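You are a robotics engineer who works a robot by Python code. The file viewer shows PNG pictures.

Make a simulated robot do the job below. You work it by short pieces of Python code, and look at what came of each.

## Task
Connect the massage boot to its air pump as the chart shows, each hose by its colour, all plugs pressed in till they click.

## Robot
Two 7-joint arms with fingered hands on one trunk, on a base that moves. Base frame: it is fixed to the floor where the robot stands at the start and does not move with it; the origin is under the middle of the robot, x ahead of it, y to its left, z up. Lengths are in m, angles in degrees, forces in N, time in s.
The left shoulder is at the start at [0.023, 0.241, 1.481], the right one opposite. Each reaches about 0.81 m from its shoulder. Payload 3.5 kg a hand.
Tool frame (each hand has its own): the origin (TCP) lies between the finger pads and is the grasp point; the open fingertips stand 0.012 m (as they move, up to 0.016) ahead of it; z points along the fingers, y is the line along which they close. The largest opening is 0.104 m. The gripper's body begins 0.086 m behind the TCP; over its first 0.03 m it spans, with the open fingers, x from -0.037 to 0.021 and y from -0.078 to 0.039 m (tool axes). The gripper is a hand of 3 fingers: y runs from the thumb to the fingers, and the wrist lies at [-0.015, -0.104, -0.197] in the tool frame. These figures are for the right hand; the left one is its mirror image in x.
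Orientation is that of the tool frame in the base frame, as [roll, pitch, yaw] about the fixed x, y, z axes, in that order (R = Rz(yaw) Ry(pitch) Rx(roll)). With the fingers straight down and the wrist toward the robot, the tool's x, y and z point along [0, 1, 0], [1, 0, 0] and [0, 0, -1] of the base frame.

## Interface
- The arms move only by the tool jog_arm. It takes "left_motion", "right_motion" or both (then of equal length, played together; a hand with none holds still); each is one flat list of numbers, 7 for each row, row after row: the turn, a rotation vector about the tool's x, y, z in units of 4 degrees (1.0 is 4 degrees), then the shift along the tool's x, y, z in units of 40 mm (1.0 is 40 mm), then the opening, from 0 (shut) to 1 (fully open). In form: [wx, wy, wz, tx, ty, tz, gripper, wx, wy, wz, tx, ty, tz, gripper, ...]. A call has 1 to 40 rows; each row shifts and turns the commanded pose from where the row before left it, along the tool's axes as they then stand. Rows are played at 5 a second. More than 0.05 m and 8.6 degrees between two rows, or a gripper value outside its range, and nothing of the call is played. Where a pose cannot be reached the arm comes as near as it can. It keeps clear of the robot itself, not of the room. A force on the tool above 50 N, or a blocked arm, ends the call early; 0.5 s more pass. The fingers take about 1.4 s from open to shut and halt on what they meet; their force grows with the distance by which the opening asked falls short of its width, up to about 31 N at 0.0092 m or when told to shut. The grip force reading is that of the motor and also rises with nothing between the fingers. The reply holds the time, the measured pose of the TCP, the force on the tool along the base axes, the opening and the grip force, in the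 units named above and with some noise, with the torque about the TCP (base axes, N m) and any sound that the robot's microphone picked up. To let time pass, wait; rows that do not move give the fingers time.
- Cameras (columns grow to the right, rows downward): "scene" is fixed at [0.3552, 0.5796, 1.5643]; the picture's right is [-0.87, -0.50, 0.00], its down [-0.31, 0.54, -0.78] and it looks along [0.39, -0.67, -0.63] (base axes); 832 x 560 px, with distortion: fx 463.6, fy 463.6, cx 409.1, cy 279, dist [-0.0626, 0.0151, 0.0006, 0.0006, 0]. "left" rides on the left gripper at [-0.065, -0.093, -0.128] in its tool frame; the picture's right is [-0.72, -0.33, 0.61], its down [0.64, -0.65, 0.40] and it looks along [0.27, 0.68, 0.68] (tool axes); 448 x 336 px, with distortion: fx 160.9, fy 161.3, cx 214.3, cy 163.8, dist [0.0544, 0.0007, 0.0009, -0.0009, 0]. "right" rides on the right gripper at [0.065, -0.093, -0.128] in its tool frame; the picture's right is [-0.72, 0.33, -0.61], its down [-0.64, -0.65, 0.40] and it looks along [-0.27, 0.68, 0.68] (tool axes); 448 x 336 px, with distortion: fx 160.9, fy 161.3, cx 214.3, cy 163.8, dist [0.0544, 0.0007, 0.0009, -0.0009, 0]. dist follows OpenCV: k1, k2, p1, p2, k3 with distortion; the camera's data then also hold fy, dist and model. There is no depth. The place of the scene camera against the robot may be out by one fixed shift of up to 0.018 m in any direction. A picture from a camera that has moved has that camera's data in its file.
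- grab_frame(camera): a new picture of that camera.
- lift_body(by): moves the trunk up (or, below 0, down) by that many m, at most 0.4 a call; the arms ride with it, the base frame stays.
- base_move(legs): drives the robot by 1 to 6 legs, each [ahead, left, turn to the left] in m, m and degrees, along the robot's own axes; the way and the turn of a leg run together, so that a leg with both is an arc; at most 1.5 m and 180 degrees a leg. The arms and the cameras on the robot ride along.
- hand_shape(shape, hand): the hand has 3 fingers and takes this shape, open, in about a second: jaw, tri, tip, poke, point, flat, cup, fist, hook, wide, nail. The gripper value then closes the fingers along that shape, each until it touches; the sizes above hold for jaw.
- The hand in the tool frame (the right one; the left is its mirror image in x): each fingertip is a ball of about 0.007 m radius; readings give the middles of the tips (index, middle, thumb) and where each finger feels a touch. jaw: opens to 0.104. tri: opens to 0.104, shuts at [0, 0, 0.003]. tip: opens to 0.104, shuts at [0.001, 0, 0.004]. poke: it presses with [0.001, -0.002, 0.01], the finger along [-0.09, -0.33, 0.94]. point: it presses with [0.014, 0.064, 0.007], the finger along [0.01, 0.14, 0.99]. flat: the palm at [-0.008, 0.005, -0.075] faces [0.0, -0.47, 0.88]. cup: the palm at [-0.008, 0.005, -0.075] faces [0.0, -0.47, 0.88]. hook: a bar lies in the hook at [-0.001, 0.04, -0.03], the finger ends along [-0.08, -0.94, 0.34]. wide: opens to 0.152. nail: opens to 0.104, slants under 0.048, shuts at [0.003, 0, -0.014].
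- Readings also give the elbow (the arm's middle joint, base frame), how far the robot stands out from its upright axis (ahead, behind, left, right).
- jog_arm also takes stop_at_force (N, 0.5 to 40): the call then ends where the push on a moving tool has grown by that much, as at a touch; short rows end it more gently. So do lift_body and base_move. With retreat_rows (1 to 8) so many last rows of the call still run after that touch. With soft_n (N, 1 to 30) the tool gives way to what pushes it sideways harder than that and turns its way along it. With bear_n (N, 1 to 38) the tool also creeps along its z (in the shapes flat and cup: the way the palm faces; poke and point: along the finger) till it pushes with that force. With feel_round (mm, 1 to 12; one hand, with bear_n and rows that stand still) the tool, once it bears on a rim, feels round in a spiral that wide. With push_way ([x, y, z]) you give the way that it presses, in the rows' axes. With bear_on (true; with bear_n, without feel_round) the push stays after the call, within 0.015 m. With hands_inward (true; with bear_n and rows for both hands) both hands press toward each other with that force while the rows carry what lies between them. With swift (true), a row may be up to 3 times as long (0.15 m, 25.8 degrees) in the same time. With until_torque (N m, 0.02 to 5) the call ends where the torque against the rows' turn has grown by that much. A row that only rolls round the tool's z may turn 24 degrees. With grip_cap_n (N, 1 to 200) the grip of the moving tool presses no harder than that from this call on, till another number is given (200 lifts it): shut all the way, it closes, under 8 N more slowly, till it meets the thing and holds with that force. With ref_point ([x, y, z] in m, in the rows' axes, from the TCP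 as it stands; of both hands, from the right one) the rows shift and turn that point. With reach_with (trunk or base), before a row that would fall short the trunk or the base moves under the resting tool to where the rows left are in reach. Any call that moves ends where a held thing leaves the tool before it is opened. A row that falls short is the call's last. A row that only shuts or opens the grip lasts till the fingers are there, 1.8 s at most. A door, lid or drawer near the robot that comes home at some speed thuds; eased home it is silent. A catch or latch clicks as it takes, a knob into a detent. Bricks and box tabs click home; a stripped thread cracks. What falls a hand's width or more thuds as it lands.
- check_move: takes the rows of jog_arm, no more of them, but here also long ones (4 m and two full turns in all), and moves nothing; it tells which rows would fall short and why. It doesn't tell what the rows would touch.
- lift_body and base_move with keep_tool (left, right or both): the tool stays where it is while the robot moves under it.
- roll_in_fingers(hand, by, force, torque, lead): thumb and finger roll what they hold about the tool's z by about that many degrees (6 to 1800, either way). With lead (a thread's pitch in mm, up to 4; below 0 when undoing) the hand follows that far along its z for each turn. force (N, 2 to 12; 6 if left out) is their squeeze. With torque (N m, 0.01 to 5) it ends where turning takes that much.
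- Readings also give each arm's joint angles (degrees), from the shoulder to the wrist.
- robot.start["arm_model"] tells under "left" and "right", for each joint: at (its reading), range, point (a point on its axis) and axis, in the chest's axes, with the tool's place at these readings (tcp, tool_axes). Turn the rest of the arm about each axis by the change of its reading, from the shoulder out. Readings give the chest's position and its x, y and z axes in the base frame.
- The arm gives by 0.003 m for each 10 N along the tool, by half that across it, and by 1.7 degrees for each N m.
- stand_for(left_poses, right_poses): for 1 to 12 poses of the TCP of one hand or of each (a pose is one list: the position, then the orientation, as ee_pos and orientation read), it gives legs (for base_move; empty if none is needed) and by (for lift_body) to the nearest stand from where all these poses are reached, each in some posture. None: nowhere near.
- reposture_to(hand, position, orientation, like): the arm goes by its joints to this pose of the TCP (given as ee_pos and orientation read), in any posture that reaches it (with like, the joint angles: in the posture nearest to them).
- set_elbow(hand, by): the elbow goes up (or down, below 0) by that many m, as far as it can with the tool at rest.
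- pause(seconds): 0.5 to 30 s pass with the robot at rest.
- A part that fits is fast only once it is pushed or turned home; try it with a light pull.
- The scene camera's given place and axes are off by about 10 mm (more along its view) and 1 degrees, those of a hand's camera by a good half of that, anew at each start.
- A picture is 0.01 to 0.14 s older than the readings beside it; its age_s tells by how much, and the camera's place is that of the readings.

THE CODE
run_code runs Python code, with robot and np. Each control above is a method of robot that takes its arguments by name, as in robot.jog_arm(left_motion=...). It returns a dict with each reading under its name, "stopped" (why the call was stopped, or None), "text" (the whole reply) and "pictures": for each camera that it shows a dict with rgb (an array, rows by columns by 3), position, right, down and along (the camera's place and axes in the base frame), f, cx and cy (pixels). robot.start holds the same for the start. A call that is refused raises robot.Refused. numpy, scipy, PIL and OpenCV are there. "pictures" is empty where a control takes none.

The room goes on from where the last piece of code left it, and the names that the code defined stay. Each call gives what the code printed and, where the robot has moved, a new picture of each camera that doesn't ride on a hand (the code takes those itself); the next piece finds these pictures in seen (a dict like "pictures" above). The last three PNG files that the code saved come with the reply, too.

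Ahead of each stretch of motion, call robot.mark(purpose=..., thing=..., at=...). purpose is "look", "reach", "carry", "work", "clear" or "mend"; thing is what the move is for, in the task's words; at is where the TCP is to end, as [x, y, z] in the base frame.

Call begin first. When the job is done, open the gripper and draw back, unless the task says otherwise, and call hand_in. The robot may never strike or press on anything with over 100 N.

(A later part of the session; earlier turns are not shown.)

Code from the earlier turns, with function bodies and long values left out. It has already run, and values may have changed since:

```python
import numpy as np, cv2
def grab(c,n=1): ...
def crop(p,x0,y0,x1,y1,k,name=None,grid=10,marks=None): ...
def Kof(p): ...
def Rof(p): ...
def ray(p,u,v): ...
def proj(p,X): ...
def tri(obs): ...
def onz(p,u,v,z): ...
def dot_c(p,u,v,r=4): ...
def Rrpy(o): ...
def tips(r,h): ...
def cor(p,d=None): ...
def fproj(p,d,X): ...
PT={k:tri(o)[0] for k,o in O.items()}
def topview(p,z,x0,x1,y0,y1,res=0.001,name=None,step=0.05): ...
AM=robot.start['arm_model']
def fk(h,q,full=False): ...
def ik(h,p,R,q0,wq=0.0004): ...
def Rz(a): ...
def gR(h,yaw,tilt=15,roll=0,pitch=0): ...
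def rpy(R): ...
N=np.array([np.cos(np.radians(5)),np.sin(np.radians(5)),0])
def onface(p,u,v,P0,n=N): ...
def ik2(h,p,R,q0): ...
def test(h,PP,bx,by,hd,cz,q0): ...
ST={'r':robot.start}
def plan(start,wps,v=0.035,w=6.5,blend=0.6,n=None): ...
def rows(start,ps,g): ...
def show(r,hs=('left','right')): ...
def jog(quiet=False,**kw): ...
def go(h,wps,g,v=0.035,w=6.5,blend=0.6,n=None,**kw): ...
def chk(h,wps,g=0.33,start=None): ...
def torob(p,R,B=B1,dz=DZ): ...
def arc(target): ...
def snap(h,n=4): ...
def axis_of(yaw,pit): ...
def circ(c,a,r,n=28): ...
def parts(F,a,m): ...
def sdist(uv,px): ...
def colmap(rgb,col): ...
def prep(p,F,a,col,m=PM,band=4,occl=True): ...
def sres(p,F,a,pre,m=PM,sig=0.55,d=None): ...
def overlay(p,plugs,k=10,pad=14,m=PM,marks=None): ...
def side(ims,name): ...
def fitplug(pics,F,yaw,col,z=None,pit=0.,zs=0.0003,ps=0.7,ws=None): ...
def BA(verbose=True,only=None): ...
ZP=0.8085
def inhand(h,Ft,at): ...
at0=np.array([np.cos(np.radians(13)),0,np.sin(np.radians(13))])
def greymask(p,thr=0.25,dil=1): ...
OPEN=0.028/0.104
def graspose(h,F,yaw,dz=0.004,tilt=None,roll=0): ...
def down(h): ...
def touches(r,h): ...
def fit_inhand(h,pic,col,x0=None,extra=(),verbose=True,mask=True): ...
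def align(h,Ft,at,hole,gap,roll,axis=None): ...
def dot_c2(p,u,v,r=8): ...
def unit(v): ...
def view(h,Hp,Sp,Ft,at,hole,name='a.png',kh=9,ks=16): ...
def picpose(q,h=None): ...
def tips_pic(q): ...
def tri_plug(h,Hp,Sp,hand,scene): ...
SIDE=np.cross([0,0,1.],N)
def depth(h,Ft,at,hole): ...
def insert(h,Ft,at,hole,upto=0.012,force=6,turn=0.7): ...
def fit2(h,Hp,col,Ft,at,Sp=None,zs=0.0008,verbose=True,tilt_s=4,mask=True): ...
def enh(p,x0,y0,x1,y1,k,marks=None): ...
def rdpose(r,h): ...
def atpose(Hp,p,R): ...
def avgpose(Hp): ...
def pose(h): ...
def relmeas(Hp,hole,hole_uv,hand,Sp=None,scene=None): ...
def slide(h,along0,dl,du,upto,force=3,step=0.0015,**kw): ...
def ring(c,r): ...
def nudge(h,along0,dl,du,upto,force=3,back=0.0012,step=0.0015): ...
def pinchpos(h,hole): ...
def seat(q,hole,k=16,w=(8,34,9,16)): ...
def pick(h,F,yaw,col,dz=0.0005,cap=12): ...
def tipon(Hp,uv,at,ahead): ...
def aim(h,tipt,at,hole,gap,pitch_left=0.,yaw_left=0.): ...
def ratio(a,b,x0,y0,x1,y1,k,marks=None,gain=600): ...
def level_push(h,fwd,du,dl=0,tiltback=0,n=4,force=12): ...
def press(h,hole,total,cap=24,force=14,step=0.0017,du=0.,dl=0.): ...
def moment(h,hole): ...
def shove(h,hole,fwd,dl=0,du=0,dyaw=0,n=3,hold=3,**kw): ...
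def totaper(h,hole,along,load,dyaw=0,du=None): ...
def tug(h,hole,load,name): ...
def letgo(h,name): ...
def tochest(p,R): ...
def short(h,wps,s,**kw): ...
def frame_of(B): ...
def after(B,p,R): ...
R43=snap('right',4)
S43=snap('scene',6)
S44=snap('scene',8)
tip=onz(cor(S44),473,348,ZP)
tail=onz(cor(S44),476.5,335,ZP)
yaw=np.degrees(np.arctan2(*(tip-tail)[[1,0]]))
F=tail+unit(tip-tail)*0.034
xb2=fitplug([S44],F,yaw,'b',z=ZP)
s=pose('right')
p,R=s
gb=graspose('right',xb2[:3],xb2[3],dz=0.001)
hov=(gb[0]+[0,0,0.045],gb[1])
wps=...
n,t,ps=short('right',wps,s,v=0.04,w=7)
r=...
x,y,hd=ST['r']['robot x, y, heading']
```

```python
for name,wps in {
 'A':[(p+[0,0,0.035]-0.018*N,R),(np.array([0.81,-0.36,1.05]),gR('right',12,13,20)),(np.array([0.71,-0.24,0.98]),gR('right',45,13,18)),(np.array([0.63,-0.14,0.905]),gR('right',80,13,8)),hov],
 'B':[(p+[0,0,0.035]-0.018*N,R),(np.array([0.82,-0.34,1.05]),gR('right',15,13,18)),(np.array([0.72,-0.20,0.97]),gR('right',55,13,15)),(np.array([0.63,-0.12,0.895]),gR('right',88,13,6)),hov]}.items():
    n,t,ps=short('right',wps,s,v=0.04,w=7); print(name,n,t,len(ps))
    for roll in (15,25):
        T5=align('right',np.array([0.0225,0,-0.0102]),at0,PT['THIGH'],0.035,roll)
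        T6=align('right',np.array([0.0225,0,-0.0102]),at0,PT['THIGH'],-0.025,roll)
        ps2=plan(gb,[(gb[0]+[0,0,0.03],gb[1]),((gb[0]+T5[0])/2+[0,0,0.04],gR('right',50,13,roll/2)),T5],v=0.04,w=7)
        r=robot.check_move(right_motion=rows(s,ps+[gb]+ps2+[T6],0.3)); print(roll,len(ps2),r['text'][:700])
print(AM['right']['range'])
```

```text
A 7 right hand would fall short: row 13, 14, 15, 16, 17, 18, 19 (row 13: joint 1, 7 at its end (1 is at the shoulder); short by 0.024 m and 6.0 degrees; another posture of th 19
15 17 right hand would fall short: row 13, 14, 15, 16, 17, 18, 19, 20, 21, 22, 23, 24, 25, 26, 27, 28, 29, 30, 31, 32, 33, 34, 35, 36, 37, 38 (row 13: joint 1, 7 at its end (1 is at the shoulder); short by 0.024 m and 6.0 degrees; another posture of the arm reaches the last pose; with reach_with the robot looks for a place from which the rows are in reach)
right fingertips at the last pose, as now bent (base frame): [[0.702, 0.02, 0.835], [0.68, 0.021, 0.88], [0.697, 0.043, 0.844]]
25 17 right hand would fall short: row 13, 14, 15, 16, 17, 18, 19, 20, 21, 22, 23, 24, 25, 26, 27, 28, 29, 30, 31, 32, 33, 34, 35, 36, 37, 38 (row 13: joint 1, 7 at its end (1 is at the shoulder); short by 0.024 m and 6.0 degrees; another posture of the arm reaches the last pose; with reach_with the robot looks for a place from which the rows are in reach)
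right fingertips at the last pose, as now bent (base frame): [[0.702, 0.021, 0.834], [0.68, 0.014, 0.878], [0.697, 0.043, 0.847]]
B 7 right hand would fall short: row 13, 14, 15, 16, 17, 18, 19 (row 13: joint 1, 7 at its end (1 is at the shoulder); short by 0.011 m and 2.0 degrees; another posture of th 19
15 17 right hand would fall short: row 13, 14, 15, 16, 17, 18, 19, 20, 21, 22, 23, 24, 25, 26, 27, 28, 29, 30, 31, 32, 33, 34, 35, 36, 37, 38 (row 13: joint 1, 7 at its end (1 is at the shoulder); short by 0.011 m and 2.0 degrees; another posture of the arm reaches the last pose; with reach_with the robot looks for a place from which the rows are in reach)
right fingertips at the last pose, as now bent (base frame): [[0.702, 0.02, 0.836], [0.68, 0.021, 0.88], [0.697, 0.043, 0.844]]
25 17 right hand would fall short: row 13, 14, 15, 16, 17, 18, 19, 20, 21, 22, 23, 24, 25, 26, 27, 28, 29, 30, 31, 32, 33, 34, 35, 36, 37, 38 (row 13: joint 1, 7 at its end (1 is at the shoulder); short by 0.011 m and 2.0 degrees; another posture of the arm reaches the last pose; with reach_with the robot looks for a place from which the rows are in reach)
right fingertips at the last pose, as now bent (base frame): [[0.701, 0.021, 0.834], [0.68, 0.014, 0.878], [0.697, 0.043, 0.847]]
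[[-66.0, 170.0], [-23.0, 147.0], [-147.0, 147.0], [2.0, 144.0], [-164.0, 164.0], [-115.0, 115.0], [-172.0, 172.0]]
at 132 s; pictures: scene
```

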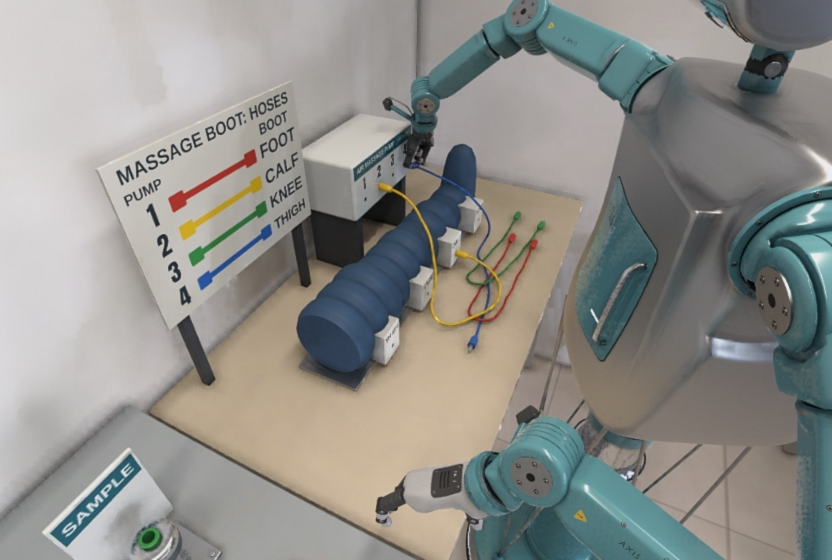

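```python
def chest():
    r=ST['r']; return np.array(r['chest position']),np.array(r['chest axes']).T
def wik(h,p,R,q0,f=None):
    c,A=chest(); return (f or ik2)(h,A.T@(p-c),A.T@R,np.array(q0,float))
def wfk(h,q):
    c,A=chest(); p,R,P=fk(h,q,True); return A@p+c,A@R,[A@x+c for x in P]
qn=np.array(ST['r']['right_joint angles']); print(wfk('right',qn)[0],p)
ret=(p+[0,0,0.045]-0.03*N,R)
q1,e=wik('right',*ret,qn,ik); print(q1,e)
for z in (0.045,0.08):
    pre=(gb[0]+[0,0,z],gb[1])
    q2,e=wik('right',*pre,[-19,28,-34,111,-20,-52,74]); print(q2,e)
    for f in np.linspace(0,1,11):
        pp,RR,P=wfk('right',q1+(q2-q1)*f); print(round(f,1),pp,'z',RR[:,2],'elbow',P[3],'cam',pp+RR@[0.065,-0.093,-0.128])
```

```text
[ 0.9269 -0.4003  0.9965] [ 0.9271 -0.3998  0.9959]
[-45.587  123.6735   5.6127  83.1916  99.4779 -49.2621 131.3813] 3.3048751232467495e-05
[-19.7299  30.1965 -33.1338 122.4677 -18.7637 -59.1374  71.5539] 5.279287337247132e-06
0.0 [ 0.8972 -0.4025  1.0409] z [ 0.1959  0.343  -0.9187] elbow [ 0.6223 -0.4281  1.4211] cam [ 0.9328 -0.3616  1.2031]
0.1 [ 0.8494 -0.4531  0.9997] z [ 0.0741  0.2918 -0.9536] elbow [ 0.5993 -0.4656  1.3965] cam [ 0.8921 -0.3953  1.155 ]
0.2 [ 0.7969 -0.4824  0.9551] z [-0.0519  0.2516 -0.9665] elbow [ 0.5732 -0.4958  1.3663] cam [ 0.8433 -0.4112  1.1036]
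0.3 [ 0.7443 -0.4899  0.9097] z [-0.1685  0.2183 -0.9613] elbow [ 0.5451 -0.5178  1.3315] cam [ 0.7893 -0.4088  1.0534]
0.4 [ 0.6953 -0.4762  0.8663] z [-0.2632  0.1883 -0.9463] elbow [ 0.516  -0.5309  1.2933] cam [ 0.7332 -0.3889  1.0085]
0.5 [ 0.6529 -0.4427  0.8284] z [-0.3262  0.1604 -0.9317] elbow [ 0.487  -0.5344  1.2529] cam [ 0.6779 -0.3538  0.9724]
0.6 [ 0.6193 -0.3917  0.7993] z [-0.3503  0.1377 -0.9266] elbow [ 0.4591 -0.5284  1.2118] cam [ 0.626  -0.3067  0.9476]
0.7 [ 0.5958 -0.3265  0.7828] z [-0.3318  0.1269 -0.9349] elbow [ 0.4329 -0.513   1.1717] cam [ 0.5797 -0.2514  0.9357]
0.8 [ 0.5825 -0.2515  0.7824] z [-0.27    0.1358 -0.9533] elbow [ 0.4091 -0.4888  1.1342] cam [ 0.5405 -0.1917  0.9371]
0.9 [ 0.5788 -0.1721  0.801 ] z [-0.1674  0.1686 -0.9714] elbow [ 0.388  -0.4566  1.1007] cam [ 0.5094 -0.1312  0.9518]
1.0 [ 0.5834 -0.0952  0.84  ] z [-0.0297  0.2229 -0.9744] elbow [ 0.3698 -0.4175  1.0728] cam [ 0.4866 -0.0732  0.9793]
[-19.6852  31.6081 -32.4599 129.8663 -16.394  -65.5381  69.4436] 9.547549757545084e-06
0.0 [ 0.8972 -0.4025  1.0409] z [ 0.1959  0.343  -0.9187] elbow [ 0.6223 -0.4281  1.4211] cam [ 0.9328 -0.3616  1.2031]
0.1 [ 0.8446 -0.4493  0.9984] z [ 0.056   0.2922 -0.9548] elbow [ 0.5997 -0.4651  1.397 ] cam [ 0.8895 -0.3912  1.1529]
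0.2 [ 0.7887 -0.4747  0.9542] z [-0.0842  0.2514 -0.9643] elbow [ 0.574  -0.495   1.3674] cam [ 0.8384 -0.4029  1.1013]
0.3 [ 0.734  -0.4785  0.9106] z [-0.2096  0.216  -0.9537] elbow [ 0.5464 -0.517   1.3333] cam [ 0.7826 -0.3966  1.0528]
0.4 [ 0.6843 -0.4618  0.8705] z [-0.3075  0.1821 -0.9341] elbow [ 0.5179 -0.5303  1.2957] cam [ 0.7253 -0.3736  1.0112]
0.5 [ 0.6424 -0.4263  0.8368] z [-0.3681  0.1498 -0.9177] elbow [ 0.4895 -0.5344  1.2559] cam [ 0.6696 -0.3367  0.9799]
0.6 [ 0.6102 -0.3746  0.8127] z [-0.3857  0.124  -0.9144] elbow [ 0.4621 -0.5291  1.2153] cam [ 0.6182 -0.2895  0.9609]
0.7 [ 0.5887 -0.3104  0.8018] z [-0.358  0.113 -0.927] elbow [ 0.4364 -0.5148  1.1756] cam [ 0.5732 -0.2358  0.955 ]
0.8 [ 0.5779 -0.2382  0.8073] z [-0.286   0.125  -0.9501] elbow [ 0.4129 -0.4917  1.1381] cam [ 0.5358 -0.1796  0.9624]
0.9 [ 0.5767 -0.1642  0.8314] z [-0.174   0.1633 -0.9712] elbow [ 0.3921 -0.4608  1.1045] cam [ 0.507  -0.1242  0.9824]
1.0 [ 0.5834 -0.0952  0.875 ] z [-0.0297  0.2229 -0.9744] elbow [ 0.3741 -0.4231  1.076 ] cam [ 0.4866 -0.0732  1.0143]
at 132 s; pictures: none, as the robot has not moved
```

```python
import itertools,time
res=[]; t0=time.time()
for (r1,r2,r3),(y1,y2,y3),(x2,yy2,z2) in itertools.product([(20,18,8),(10,5,0),(5,10,10),(0,0,0)],[(12,45,80),(35,75,95),(0,20,60),(55,100,105)],[(0.71,-0.24,0.98),(0.74,-0.16,0.98),(0.68,-0.28,0.94)]):
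    wps=[(p+[0,0,0.035]-0.018*N,R),(np.array([0.81,-0.36,1.05]),gR('right',y1,13,r1)),(np.array([x2,yy2,z2]),gR('right',y2,13,r2)),(np.array([0.63,-0.13,0.90]),gR('right',y3,13,r3)),hov]
    n,t,ps=short('right',wps,s,v=0.04,w=7); res.append((n,len(ps),(r1,r2,r3),(y1,y2,y3),(x2,yy2,z2),t[28:150]))
print(time.time()-t0)
for a in sorted(res,key=lambda a:a[:2])[:16]: print(a)
```

```text
11.903608798980713
(0, 19, (20, 18, 8), (12, 45, 80), (0.68, -0.28, 0.94), '')
(0, 20, (20, 18, 8), (35, 75, 95), (0.71, -0.24, 0.98), '')
(0, 20, (20, 18, 8), (35, 75, 95), (0.68, -0.28, 0.94), '')
(0, 20, (10, 5, 0), (35, 75, 95), (0.71, -0.24, 0.98), '')
(0, 20, (10, 5, 0), (35, 75, 95), (0.68, -0.28, 0.94), '')
(0, 21, (5, 10, 10), (35, 75, 95), (0.68, -0.28, 0.94), '')
(0, 21, (0, 0, 0), (35, 75, 95), (0.68, -0.28, 0.94), '')
(0, 23, (20, 18, 8), (55, 100, 105), (0.71, -0.24, 0.98), '')
(0, 23, (20, 18, 8), (55, 100, 105), (0.74, -0.16, 0.98), '')
(0, 23, (10, 5, 0), (55, 100, 105), (0.74, -0.16, 0.98), '')
(0, 23, (5, 10, 10), (55, 100, 105), (0.74, -0.16, 0.98), '')
(0, 24, (20, 18, 8), (55, 100, 105), (0.68, -0.28, 0.94), '')
(0, 24, (10, 5, 0), (55, 100, 105), (0.71, -0.24, 0.98), '')
(0, 24, (10, 5, 0), (55, 100, 105), (0.68, -0.28, 0.94), '')
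(0, 24, (5, 10, 10), (55, 100, 105), (0.71, -0.24, 0.98), '')
(0, 24, (5, 10, 10), (55, 100, 105), (0.68, -0.28, 0.94), '')
at 132 s; pictures: scene
```

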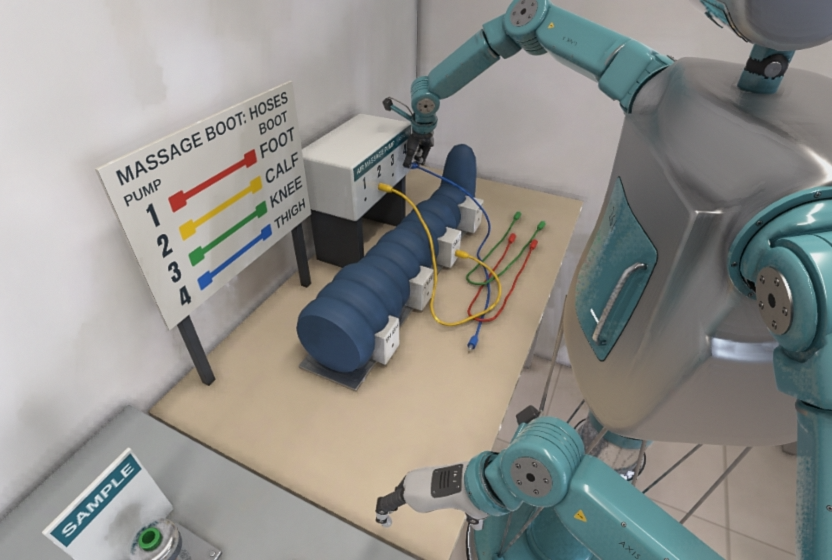

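```python
wps=[(p+[0,0,0.035]-0.018*N,R),(np.array([0.81,-0.36,1.05]),gR('right',35,13,18)),(np.array([0.69,-0.26,0.965]),gR('right',75,13,15)),(np.array([0.62,-0.13,0.90]),gR('right',95,13,6)),hov]
n,t,ps=short('right',wps,s,v=0.04,w=7); print(n,t,len(ps))
for roll in (15,25):
    T5=align('right',np.array([0.0225,0,-0.0102]),at0,PT['THIGH'],0.035,roll)
    T6=align('right',np.array([0.0225,0,-0.0102]),at0,PT['THIGH'],-0.025,roll)
    ps2=plan(gb,[(gb[0]+[0,0,0.03],gb[1]),((gb[0]+T5[0])/2+[0,0,0.04],gR('right',50,13,roll/2)),T5],v=0.04,w=7)
    r=robot.check_move(right_motion=rows(s,ps+[gb]+ps2+[T6],0.3)); print(roll,len(ps2),r['text'][:500])
if n==0:
    letgo('right','blue plug in pump socket 4')
    s=pose('right'); ps=plan(s,wps,v=0.04,w=7)
    robot.mark(purpose='reach',thing='other blue plug',at=[float(v) for v in gb[0]])
    r=jog(right_motion=rows(s,ps,OPEN),grip_cap_n=12)
    R45=snap('right',6); S45=snap('scene',6)
    xb2=fitplug([R45,S45],xb2[:3],xb2[3],'b',z=ZP); print(xb2)
    side([overlay(R45,[(xb2[:3],axis_of(*xb2[3:]))],k=10,pad=15),overlay(S45,[(xb2[:3],axis_of(*xb2[3:]))],k=10,pad=12),seat(S45,PT['P4'],k=10)],'a.png')
```

```text
0 every row is in reach 20
15 17 every row is in reach
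right fingertips at the last pose, as now bent (base frame): [[0.702, 0.02, 0.835], [0.68, 0.021, 0.88], [0.697, 0.043, 0.844]]
25 17 every row is in reach
right fingertips at the last pose, as now bent (base frame): [[0.702, 0.021, 0.834], [0.68, 0.014, 0.878], [0.697, 0.043, 0.847]]
t 138.6 stopped None
right [0.5832, -0.0934, 0.839] [-179.6, -13.0, 97.4] F [-0.9, 0.1, -0.2] T [0.01, 0.03, -0.01] w 0.0289 0.1 q [-13.4, 37.0, -41.7, 122.8, -18.5, -62.3, 81.0] tips [[0.0015, 0.0215, -0.0141], [-0.0095, -0.0039, -0.0471], [0.0025, -0.0218, -0.0148]]
  > right joints allow a turn about the tool's z of: [70.0, -330.0]
[ 0.5816 -0.074   0.8085 94.4911 -0.066 ]
at 139 s; pictures: scene, a.png
```

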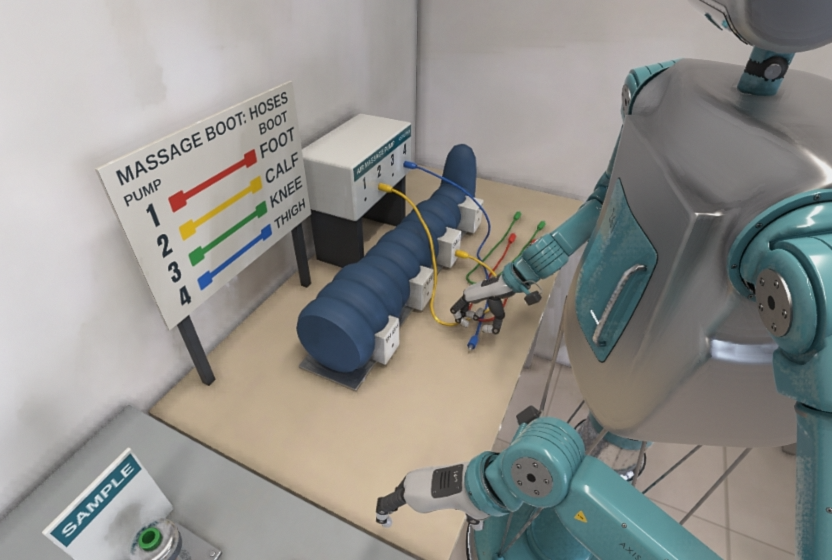

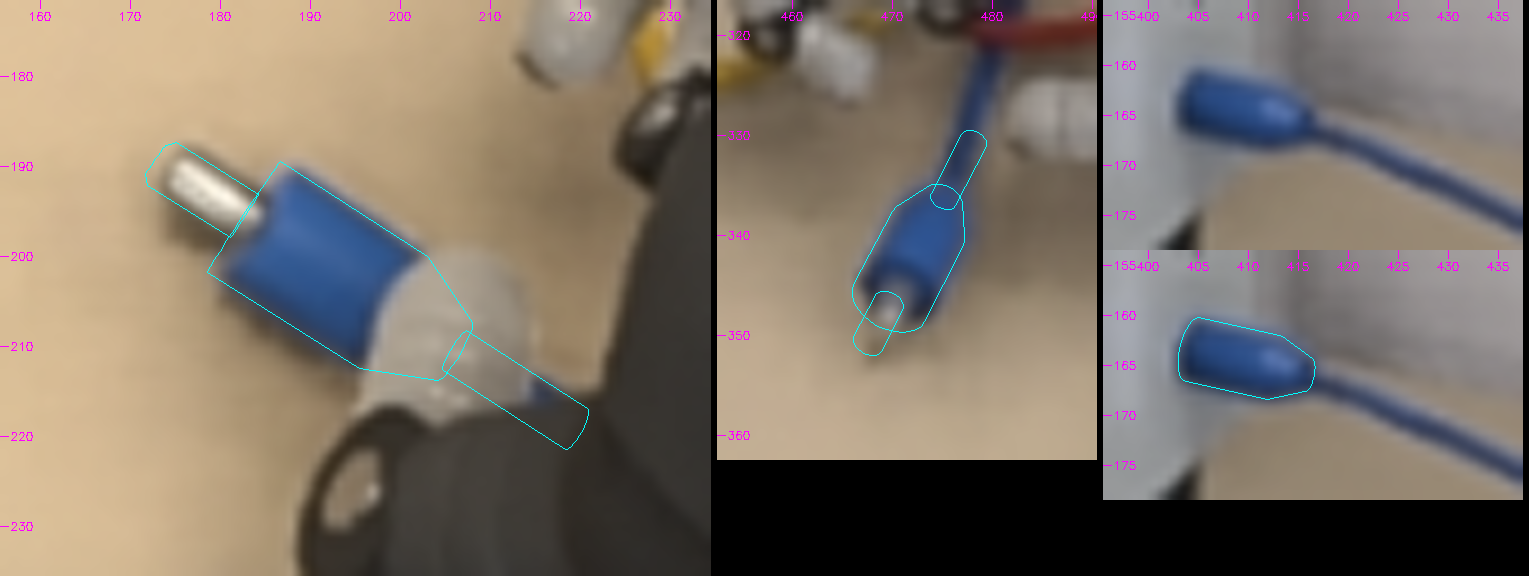

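```python
greymask(R45,0.24,1)
xs=fitplug([S45],xb2[:3],xb2[3],'b',z=ZP); print(xs)
xr=fitplug([R45],xs[:3],xs[3],'b',z=ZP); print(xr)
xb2=fitplug([R45,S45],xs[:3],xs[3],'b',z=ZP); print(xb2)
side([overlay(R45,[(xb2[:3],axis_of(*xb2[3:]))],k=10,pad=15),overlay(S45,[(xb2[:3],axis_of(*xb2[3:]))],k=10,pad=12)],'a.png')
```

```text
[ 0.5804 -0.078   0.8085 97.2685  0.0978]
[ 0.5819 -0.077   0.8085 96.141  -0.0022]
[ 0.5807 -0.0772  0.8085 96.5985  0.051 ]
at 139 s; pictures: a.png
```

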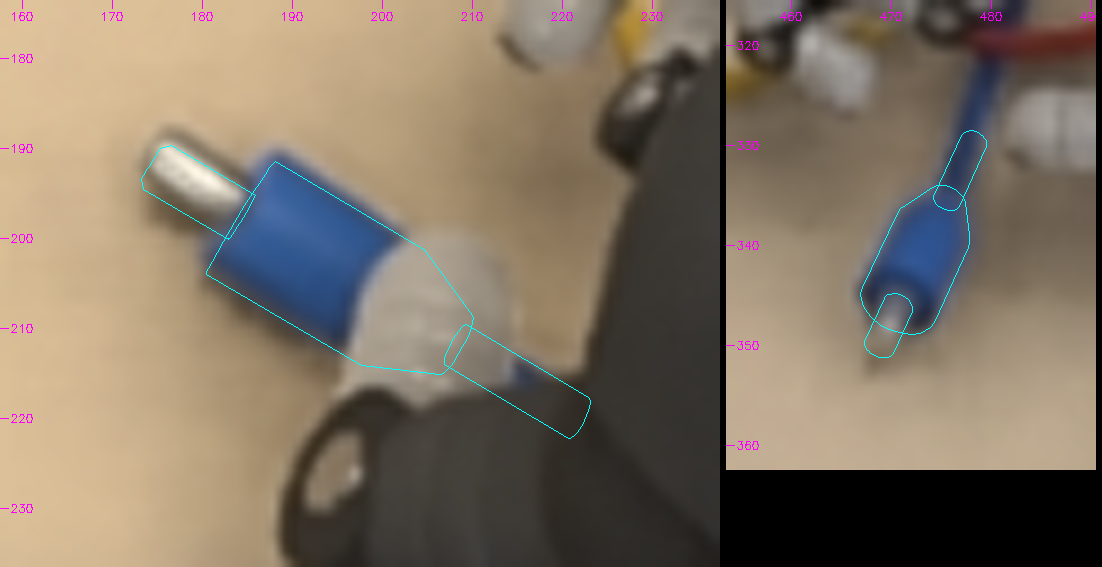

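```python
Fb=np.array([0.5812,-0.0773,ZP]); gb=graspose('right',Fb,96.7,dz=0.001)
robot.mark(purpose='reach',thing='other blue plug',at=[float(v) for v in gb[0]])
Ft,at,R46=pick('right',Fb,96.7,'b',dz=0.001)
```

```text
t 142.1 stopped None
right [0.5838, -0.0939, 0.7962] [179.9, -12.9, 96.8] F [-1.0, -1.1, 1.0] T [0.04, -0.04, -0.02] w 0.0109 12.4 q [-13.2, 33.9, -42.5, 112.7, -23.0, -55.4, 84.6] tips [[0.0041, 0.0122, -0.0123], [-0.008, -0.003, -0.056], [0.0029, -0.0148, -0.0158]]
  > left_mean force: [-0.06, -0.04, 0.19]
  > right_mean force: [-0.07, -0.55, 0.46]
  > right_touch: [[0.0043, 0.0077, -0.0128], -, [0.0026, -0.0094, -0.0142]]
  > right joints allow a turn about the tool's z of: [70.0, -330.0]
ball centres [[ 0.5965 -0.0921  0.8093]
 [ 0.5699 -0.0973  0.8124]]
F [ 0.0227 -0.0009 -0.0102] yaw 0.2 tilt 13.0 ahead of pinch 19.7
at 142 s; pictures: scene, a.png
```

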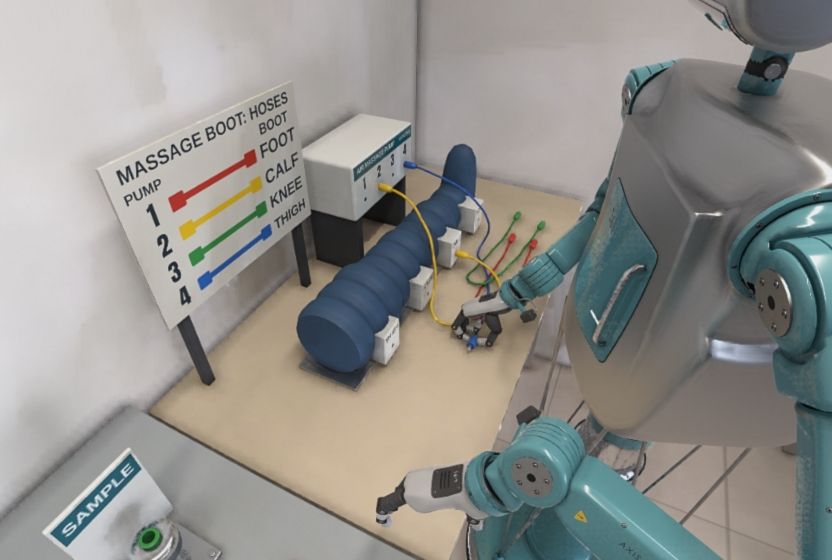

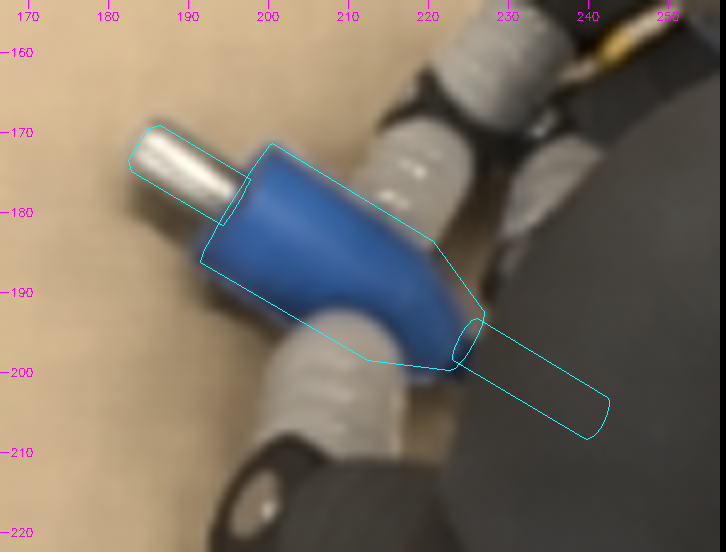

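```python
s=pose('right'); p,R=s
T5=align('right',Ft,at,PT['THIGH'],0.04,22); print(T5[0])
mid=(np.array([0.600,-0.025,0.842]),gR('right',58,13,12))
mid2=(np.array([0.617,0.005,0.838]),gR('right',33,13,19))
wps=[(p+[0,0.004,0.025],R),mid,mid2]
n,t,ps=short('right',wps+[T5],s,v=0.02,w=6.5); print(n,t,len(ps))
robot.mark(purpose='carry',thing='blue plug to the boot socket THIGH',at=[float(v) for v in T5[0]])
r=go('right',wps,0.0,v=0.018,w=6)
R47=snap('right',6); S47=snap('scene',6)
side([crop(R47,140,110,300,240,5,grid=20),crop(S47,360,140,560,400,3,grid=20)],'a.png')
```

```text
[0.6373 0.0296 0.8266]
0 every row is in reach 18
t 145.5 stopped None
right [0.6177, 0.0031, 0.8359] [-160.8, -12.3, 28.6] F [-0.1, -1.5, -0.1] T [-0.05, -0.04, 0.03] w 0.0107 11.9 q [1.7, -1.6, -33.0, 100.5, -23.6, -97.5, 116.3] tips [[0.0041, 0.0122, -0.0123], [-0.0082, -0.0019, -0.0577], [0.0022, -0.0154, -0.016]]
  > right_touch: [[0.0027, 0.0083, -0.0124], -, [0.0011, -0.0097, -0.014]]
  > right joints allow a turn about the tool's z of: [0.0, -360.0]
at 146 s; pictures: scene, a.png
```

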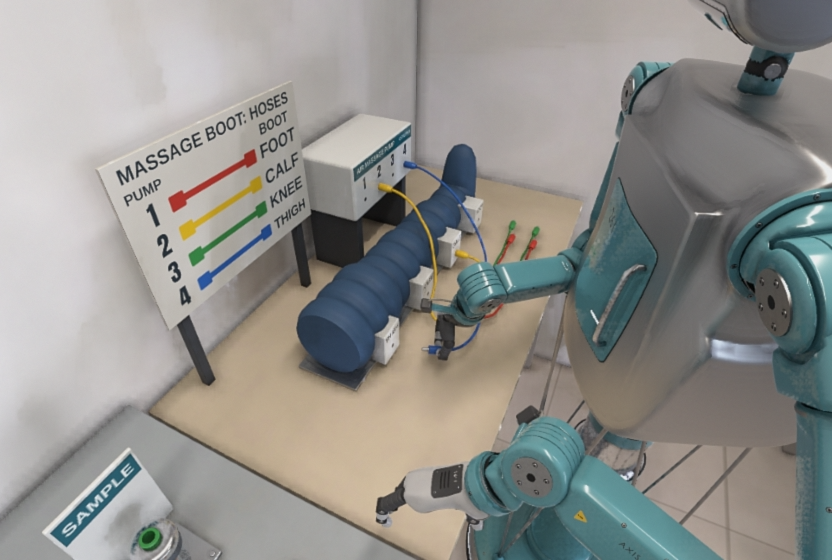

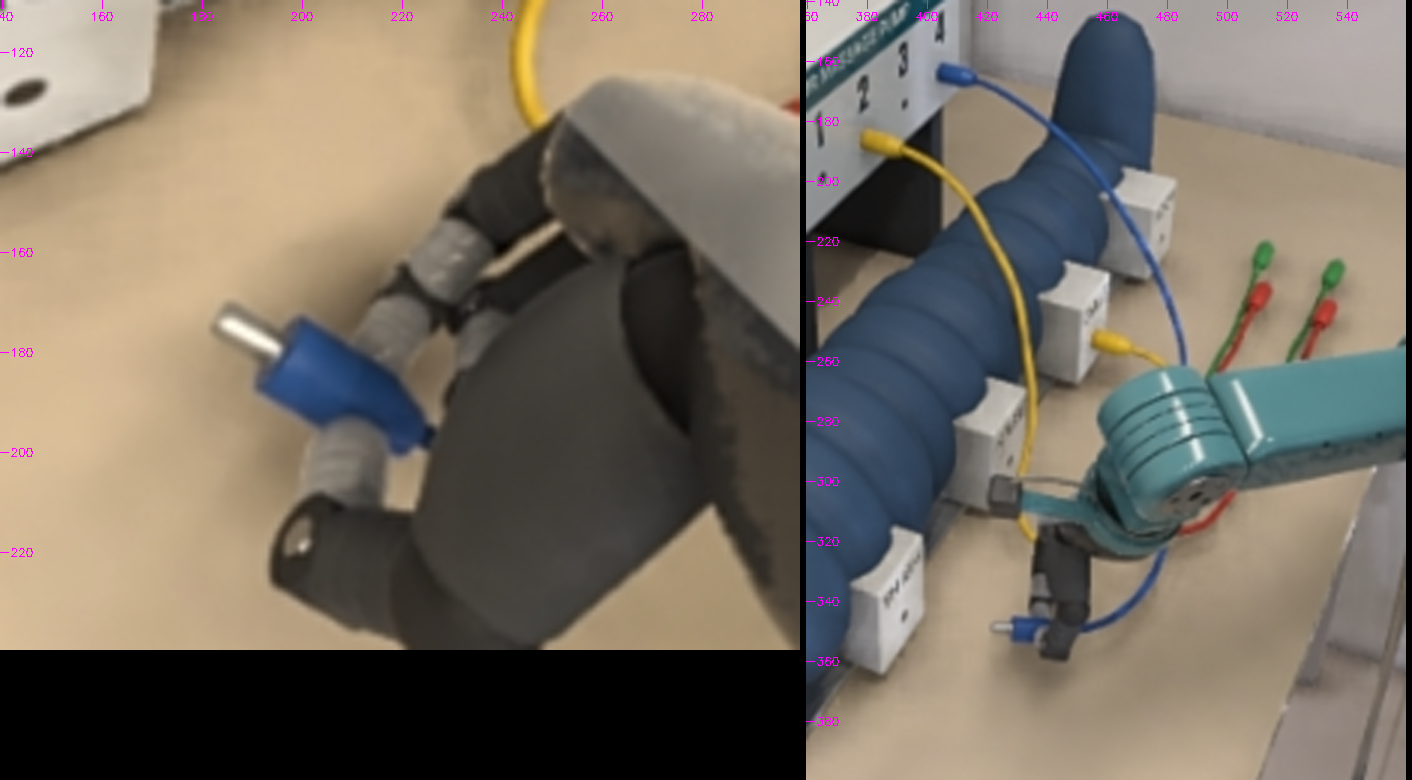

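```python
Ft,at=fit2('right',R47,'b',Ft,at)
s=pose('right')
T5=align('right',Ft,at,PT['THIGH'],0.025,22); T6=align('right',Ft,at,PT['THIGH'],-0.026,22)
w1=(T5[0]-0.018*N-0.003*SIDE,gR('right',12,13,21))
n,t,ps=short('right',[w1,T5],s,v=0.014,w=5); print(n,t,len(ps))
print(robot.check_move(right_motion=rows(s,ps+plan(T5,[T6,(T6[0],Rz(-5)@T6[1])],v=0.01),0))['text'][:300])
if n==0:
    r=jog(right_motion=rows(s,ps,0.0))
    R48=snap('right',8); S48=snap('scene',8)
    view('right',R48,S48,Ft,at,PT['THIGH'],name='a.png',kh=9,ks=16)
```

```text
F [ 0.0237 -0.0025 -0.01  ] yaw -3.6 tilt 13.0 ahead of pinch 21.2
0 every row is in reach 9
every row is in reach
right fingertips at the last pose, as now bent (base frame): [[0.701, 0.019, 0.835], [0.681, 0.018, 0.879], [0.701, 0.043, 0.847]]
t 147.7 stopped None
right [0.65, 0.0306, 0.8263] [-157.4, -10.6, -3.4] F [0.4, -0.1, -0.4] T [0.0, -0.01, 0.06] w 0.0107 11.9 q [17.6, -1.6, -39.3, 83.2, -7.5, -104.4, 155.0] tips [[0.0041, 0.0122, -0.0123], [-0.0082, -0.0019, -0.0577], [0.0022, -0.0154, -0.016]]
  > right_touch: [[0.0027, 0.0079, -0.0129], -, [0.0024, -0.0103, -0.0141]]
  > right joints allow a turn about the tool's z of: [20.0, -360.0]
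right tip,front,tail,hole [[182.5, 173.5], [195.2, 180.1], [224.4, 195.5], [158.7, 161.7]]
scene tip,front,tail,hole [[403.3, 348.5], [409.5, 350.7], [424.7, 356.3], [392.4, 344.8]]
tip - hole: along -25.0 left -0.3 up 0.5 mm; axis yaw 4.9 pitch -0.1
at 148 s; pictures: scene, a.png
```

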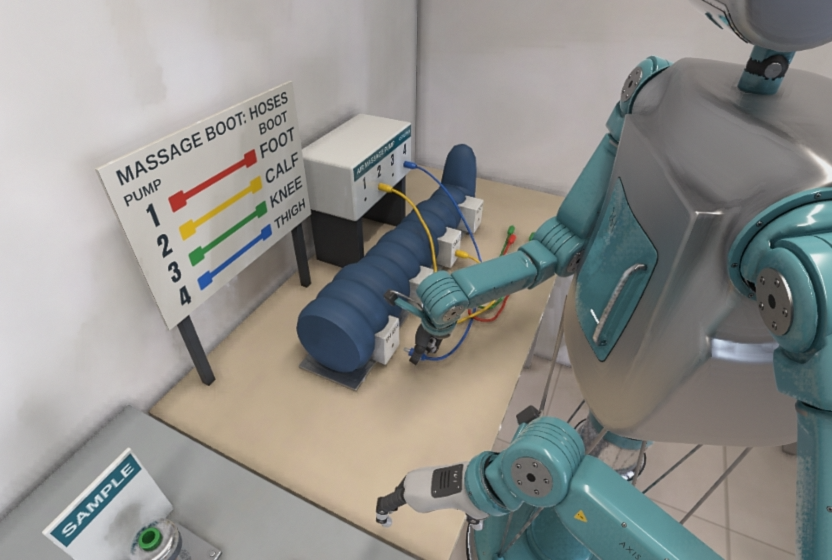

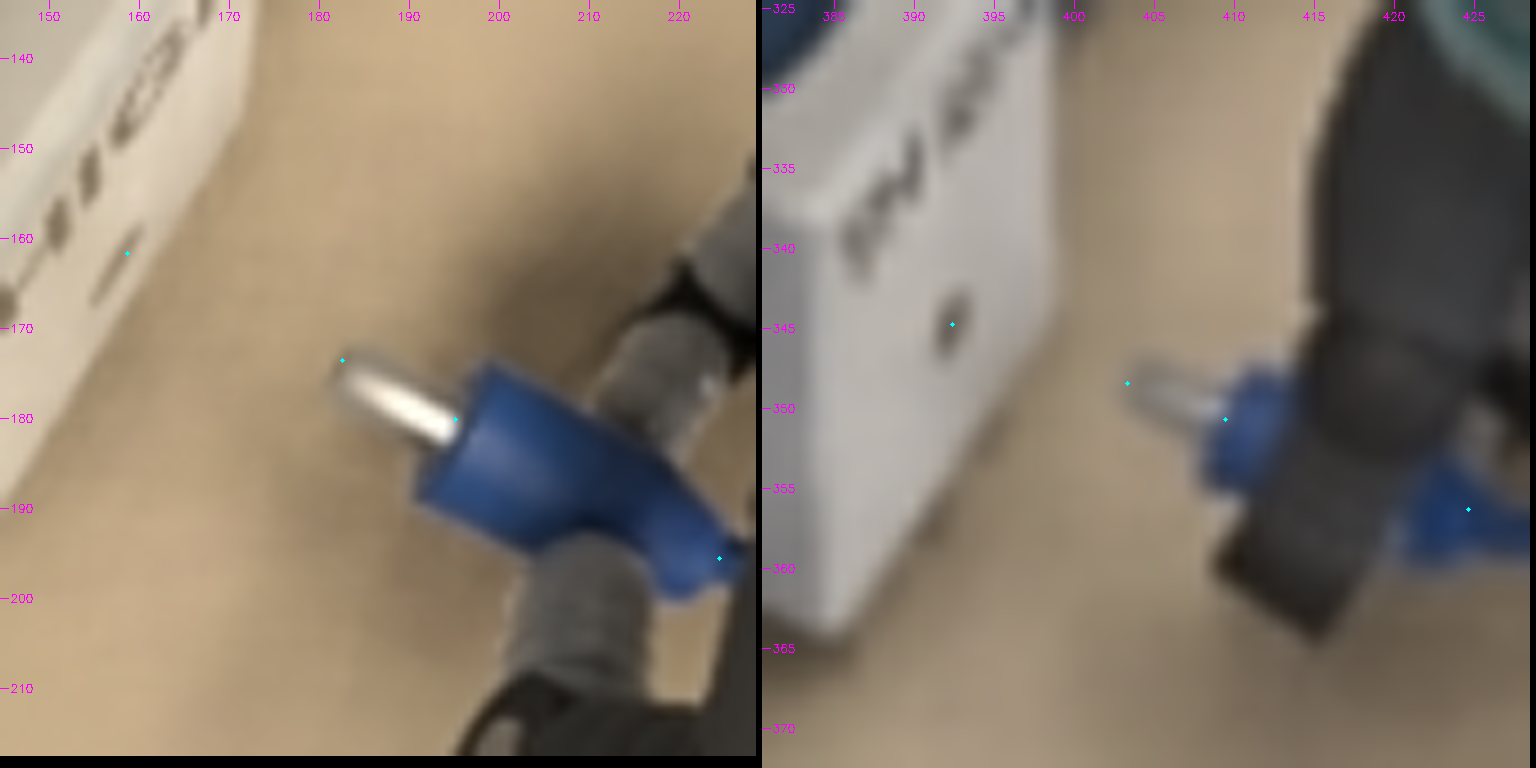

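```python
side([enh(R48,148,152,208,196,13),enh(S48,388,338,420,362,24)],'a.png')
p,R,out=relmeas(R48,PT['THIGH'],(157.5,163.0),[(182.2,174.7),(194.8,181.2),(223.5,197)],S48,[(403.6,348.3),(409.7,350.8),(425,356.5)])
print(dot_c(S48,392,345,4))
```

```text
pose shift [ 0.9961 -1.7577  0.4818]
along,left,up [-25.4579  -0.6389   0.951 ] tool [ 0.0358 -0.0046 -0.0066] [array([ 0., -0.]), array([-0.,  0.])]
along,left,up [-39.3747  -0.8304   0.0419] tool [ 0.0222 -0.0032 -0.0089] [array([ 0., -0.]), array([-0.1,  0. ])]
along,left,up [-73.1142  -0.1034  -0.3172] tool [-0.0108 -0.0016 -0.0159] [array([-0.2,  0.1]), array([ 0.3, -0.1])]
pinch [-59.1368  -1.4854   0.6477]
(394.4171601408454, 346.9651469987339)
at 148 s; pictures: a.png
```

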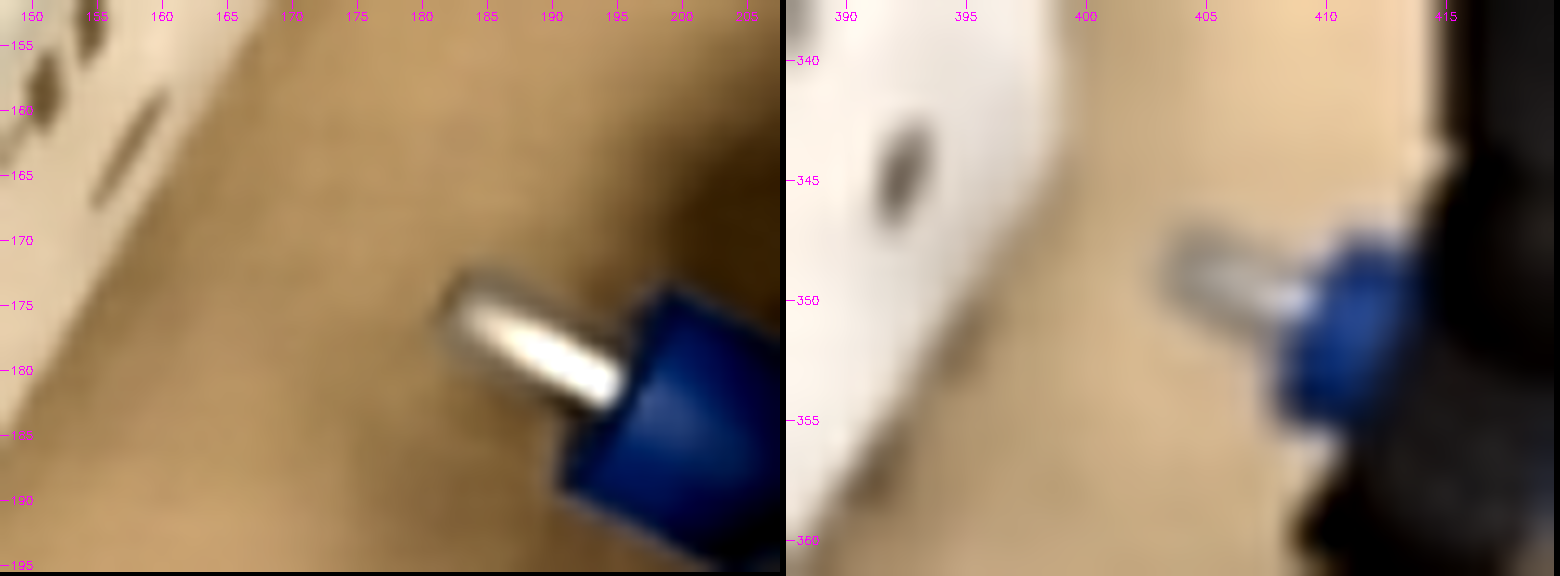

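```python
robot.mark(purpose='work',thing='blue plug into the boot socket THIGH',at=[float(v) for v in pose('right')[0]+N*0.039])
r=slide('right',-0.0255,0.0006,-0.0005,0.008,force=4)
print(pinchpos('right',PT['THIGH'])); moment('right',PT['THIGH'])
R49=snap('right',4); S49=snap('scene',6)
side([enh(R49,170,155,235,210,11),seat(S49,PT['THIGH'],k=14,w=(8,38,9,20))],'a.png')
```

```text
t 151.0 stopped stopped in row 14 (right hand): the force on the tool changed by as much as was asked; the commanded pose now lies on the row's line, as far along as the tool got
right [0.6812, 0.0335, 0.8265] [-157.3, -10.6, -3.2] F [-0.9, -1.6, 0.3] T [0.03, -0.07, 0.06] w 0.0104 11.7 q [21.6, -2.2, -37.0, 77.5, -6.5, -101.9, 152.7] tips [[0.0041, 0.0122, -0.0123], [-0.0082, -0.0019, -0.0577], [0.0034, -0.0152, -0.0154]]
  > right_touch: [[0.0026, 0.0083, -0.0131], -, [0.0032, -0.0098, -0.0134]]
  > right joints allow a turn about the tool's z of: [40.0, -360.0]
  > stopped in row 14 (right hand): the force on the tool changed by as much as was asked; the commanded pose now lies on the row's line, as far along as the tool got
tip now about: depth 4.9 mm, moved left 0.8 up -0.2
[-28.8832   1.0565  -0.21  ]
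push 1.0 side -1.5 up 0.3 | moment about pin: pitch -0.048 yaw 0.116
at 151 s; pictures: scene, a.png
```

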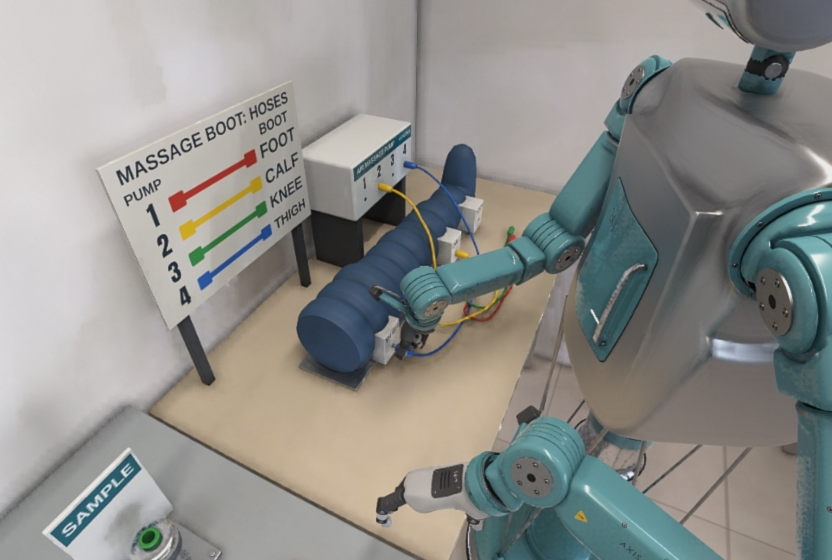

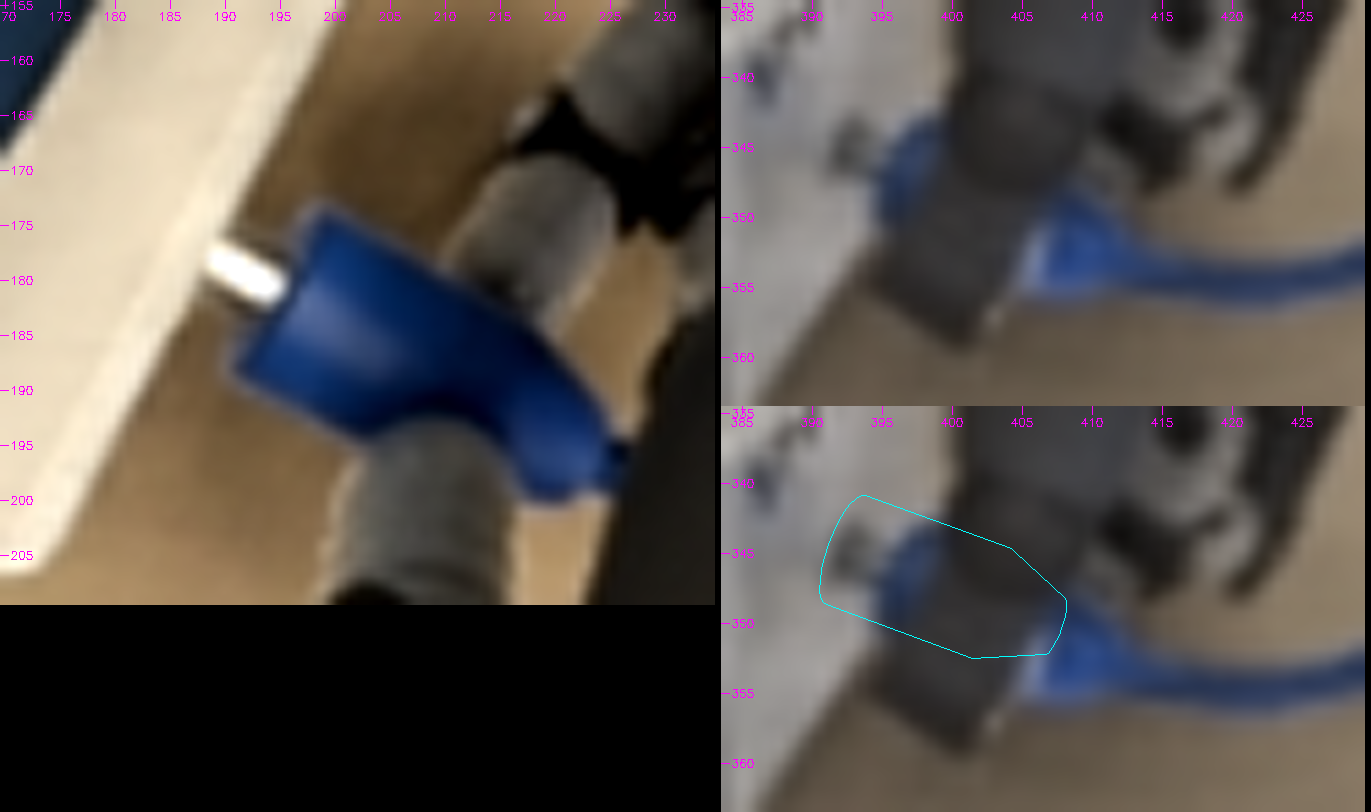

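```python
H=PT['THIGH']
r=shove('right',H,0.012,dl=-0.0005,du=0.0,dyaw=-0.5,n=6,hold=2,grip_cap_n=24,stop_at_force=17)
F,M=moment('right',H)
if not r.get('heard') and abs(F@SIDE)<4 and abs(F[2])<4 and abs(M[2])<0.2:
    r=shove('right',H,0.010,dl=0.0,du=0.0,dyaw=-0.5,n=5,hold=2,grip_cap_n=30,stop_at_force=13)
print(r.get('heard'))
R50=snap('right',4); S50=snap('scene',6)
side([enh(R50,170,155,235,210,11),seat(S50,H,k=14,w=(8,38,9,20))],'a.png')
```

```text
t 152.7 stopped None
right [0.6847, 0.0343, 0.8267] [-157.6, -10.5, -3.5] F [-15.1, -2.5, 1.1] T [0.03, -0.19, 0.0] w 0.0098 24.6 q [23.2, -1.9, -37.5, 75.6, -4.9, -101.4, 153.4] tips [[0.0024, 0.0122, -0.0128], [-0.0082, -0.0019, -0.0577], [0.0012, -0.0137, -0.0142]]
  > left_mean force: [-0.21, -0.06, 0.09]
  > right_mean force: [-14.97, -2.74, 1.72]
  > right_touch: [[0.0022, 0.0078, -0.0122], -, [0.0015, -0.0095, -0.0134]]
  > right joints allow a turn about the tool's z of: [40.0, -360.0]
pinch [-26.596    0.4837  -0.9474]
push 15.2 side -1.4 up 1.7 | moment about pin: pitch 0.068 yaw 0.115
push 15.2 side -1.4 up 1.7 | moment about pin: pitch 0.068 yaw 0.115
t 154.3 stopped None
right [0.691, 0.0363, 0.826] [-157.5, -10.3, -4.4] F [-23.5, -4.2, 2.8] T [0.07, -0.29, -0.1] w 0.0095 30.1 q [24.9, -1.4, -38.5, 73.9, -2.8, -101.1, 154.9] tips [[0.0024, 0.0122, -0.0128], [-0.0082, -0.0019, -0.0577], [-0.0034, -0.013, -0.0161]]
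  > left_mean force: [0.1, 0.42, -0.55]
  > right_mean force: [-23.68, -4.3, 3.61]
  > right_touch: [[0.0022, 0.0087, -0.0126], -, [-0.0012, -0.0074, -0.0143]]
  > right joints allow a turn about the tool's z of: [40.0, -360.0]
pinch [-23.1164   1.3049  -1.0909]
push 24.0 side -2.2 up 3.6 | moment about pin: pitch 0.132 yaw 0.094
None
at 154 s; pictures: scene, a.png
```

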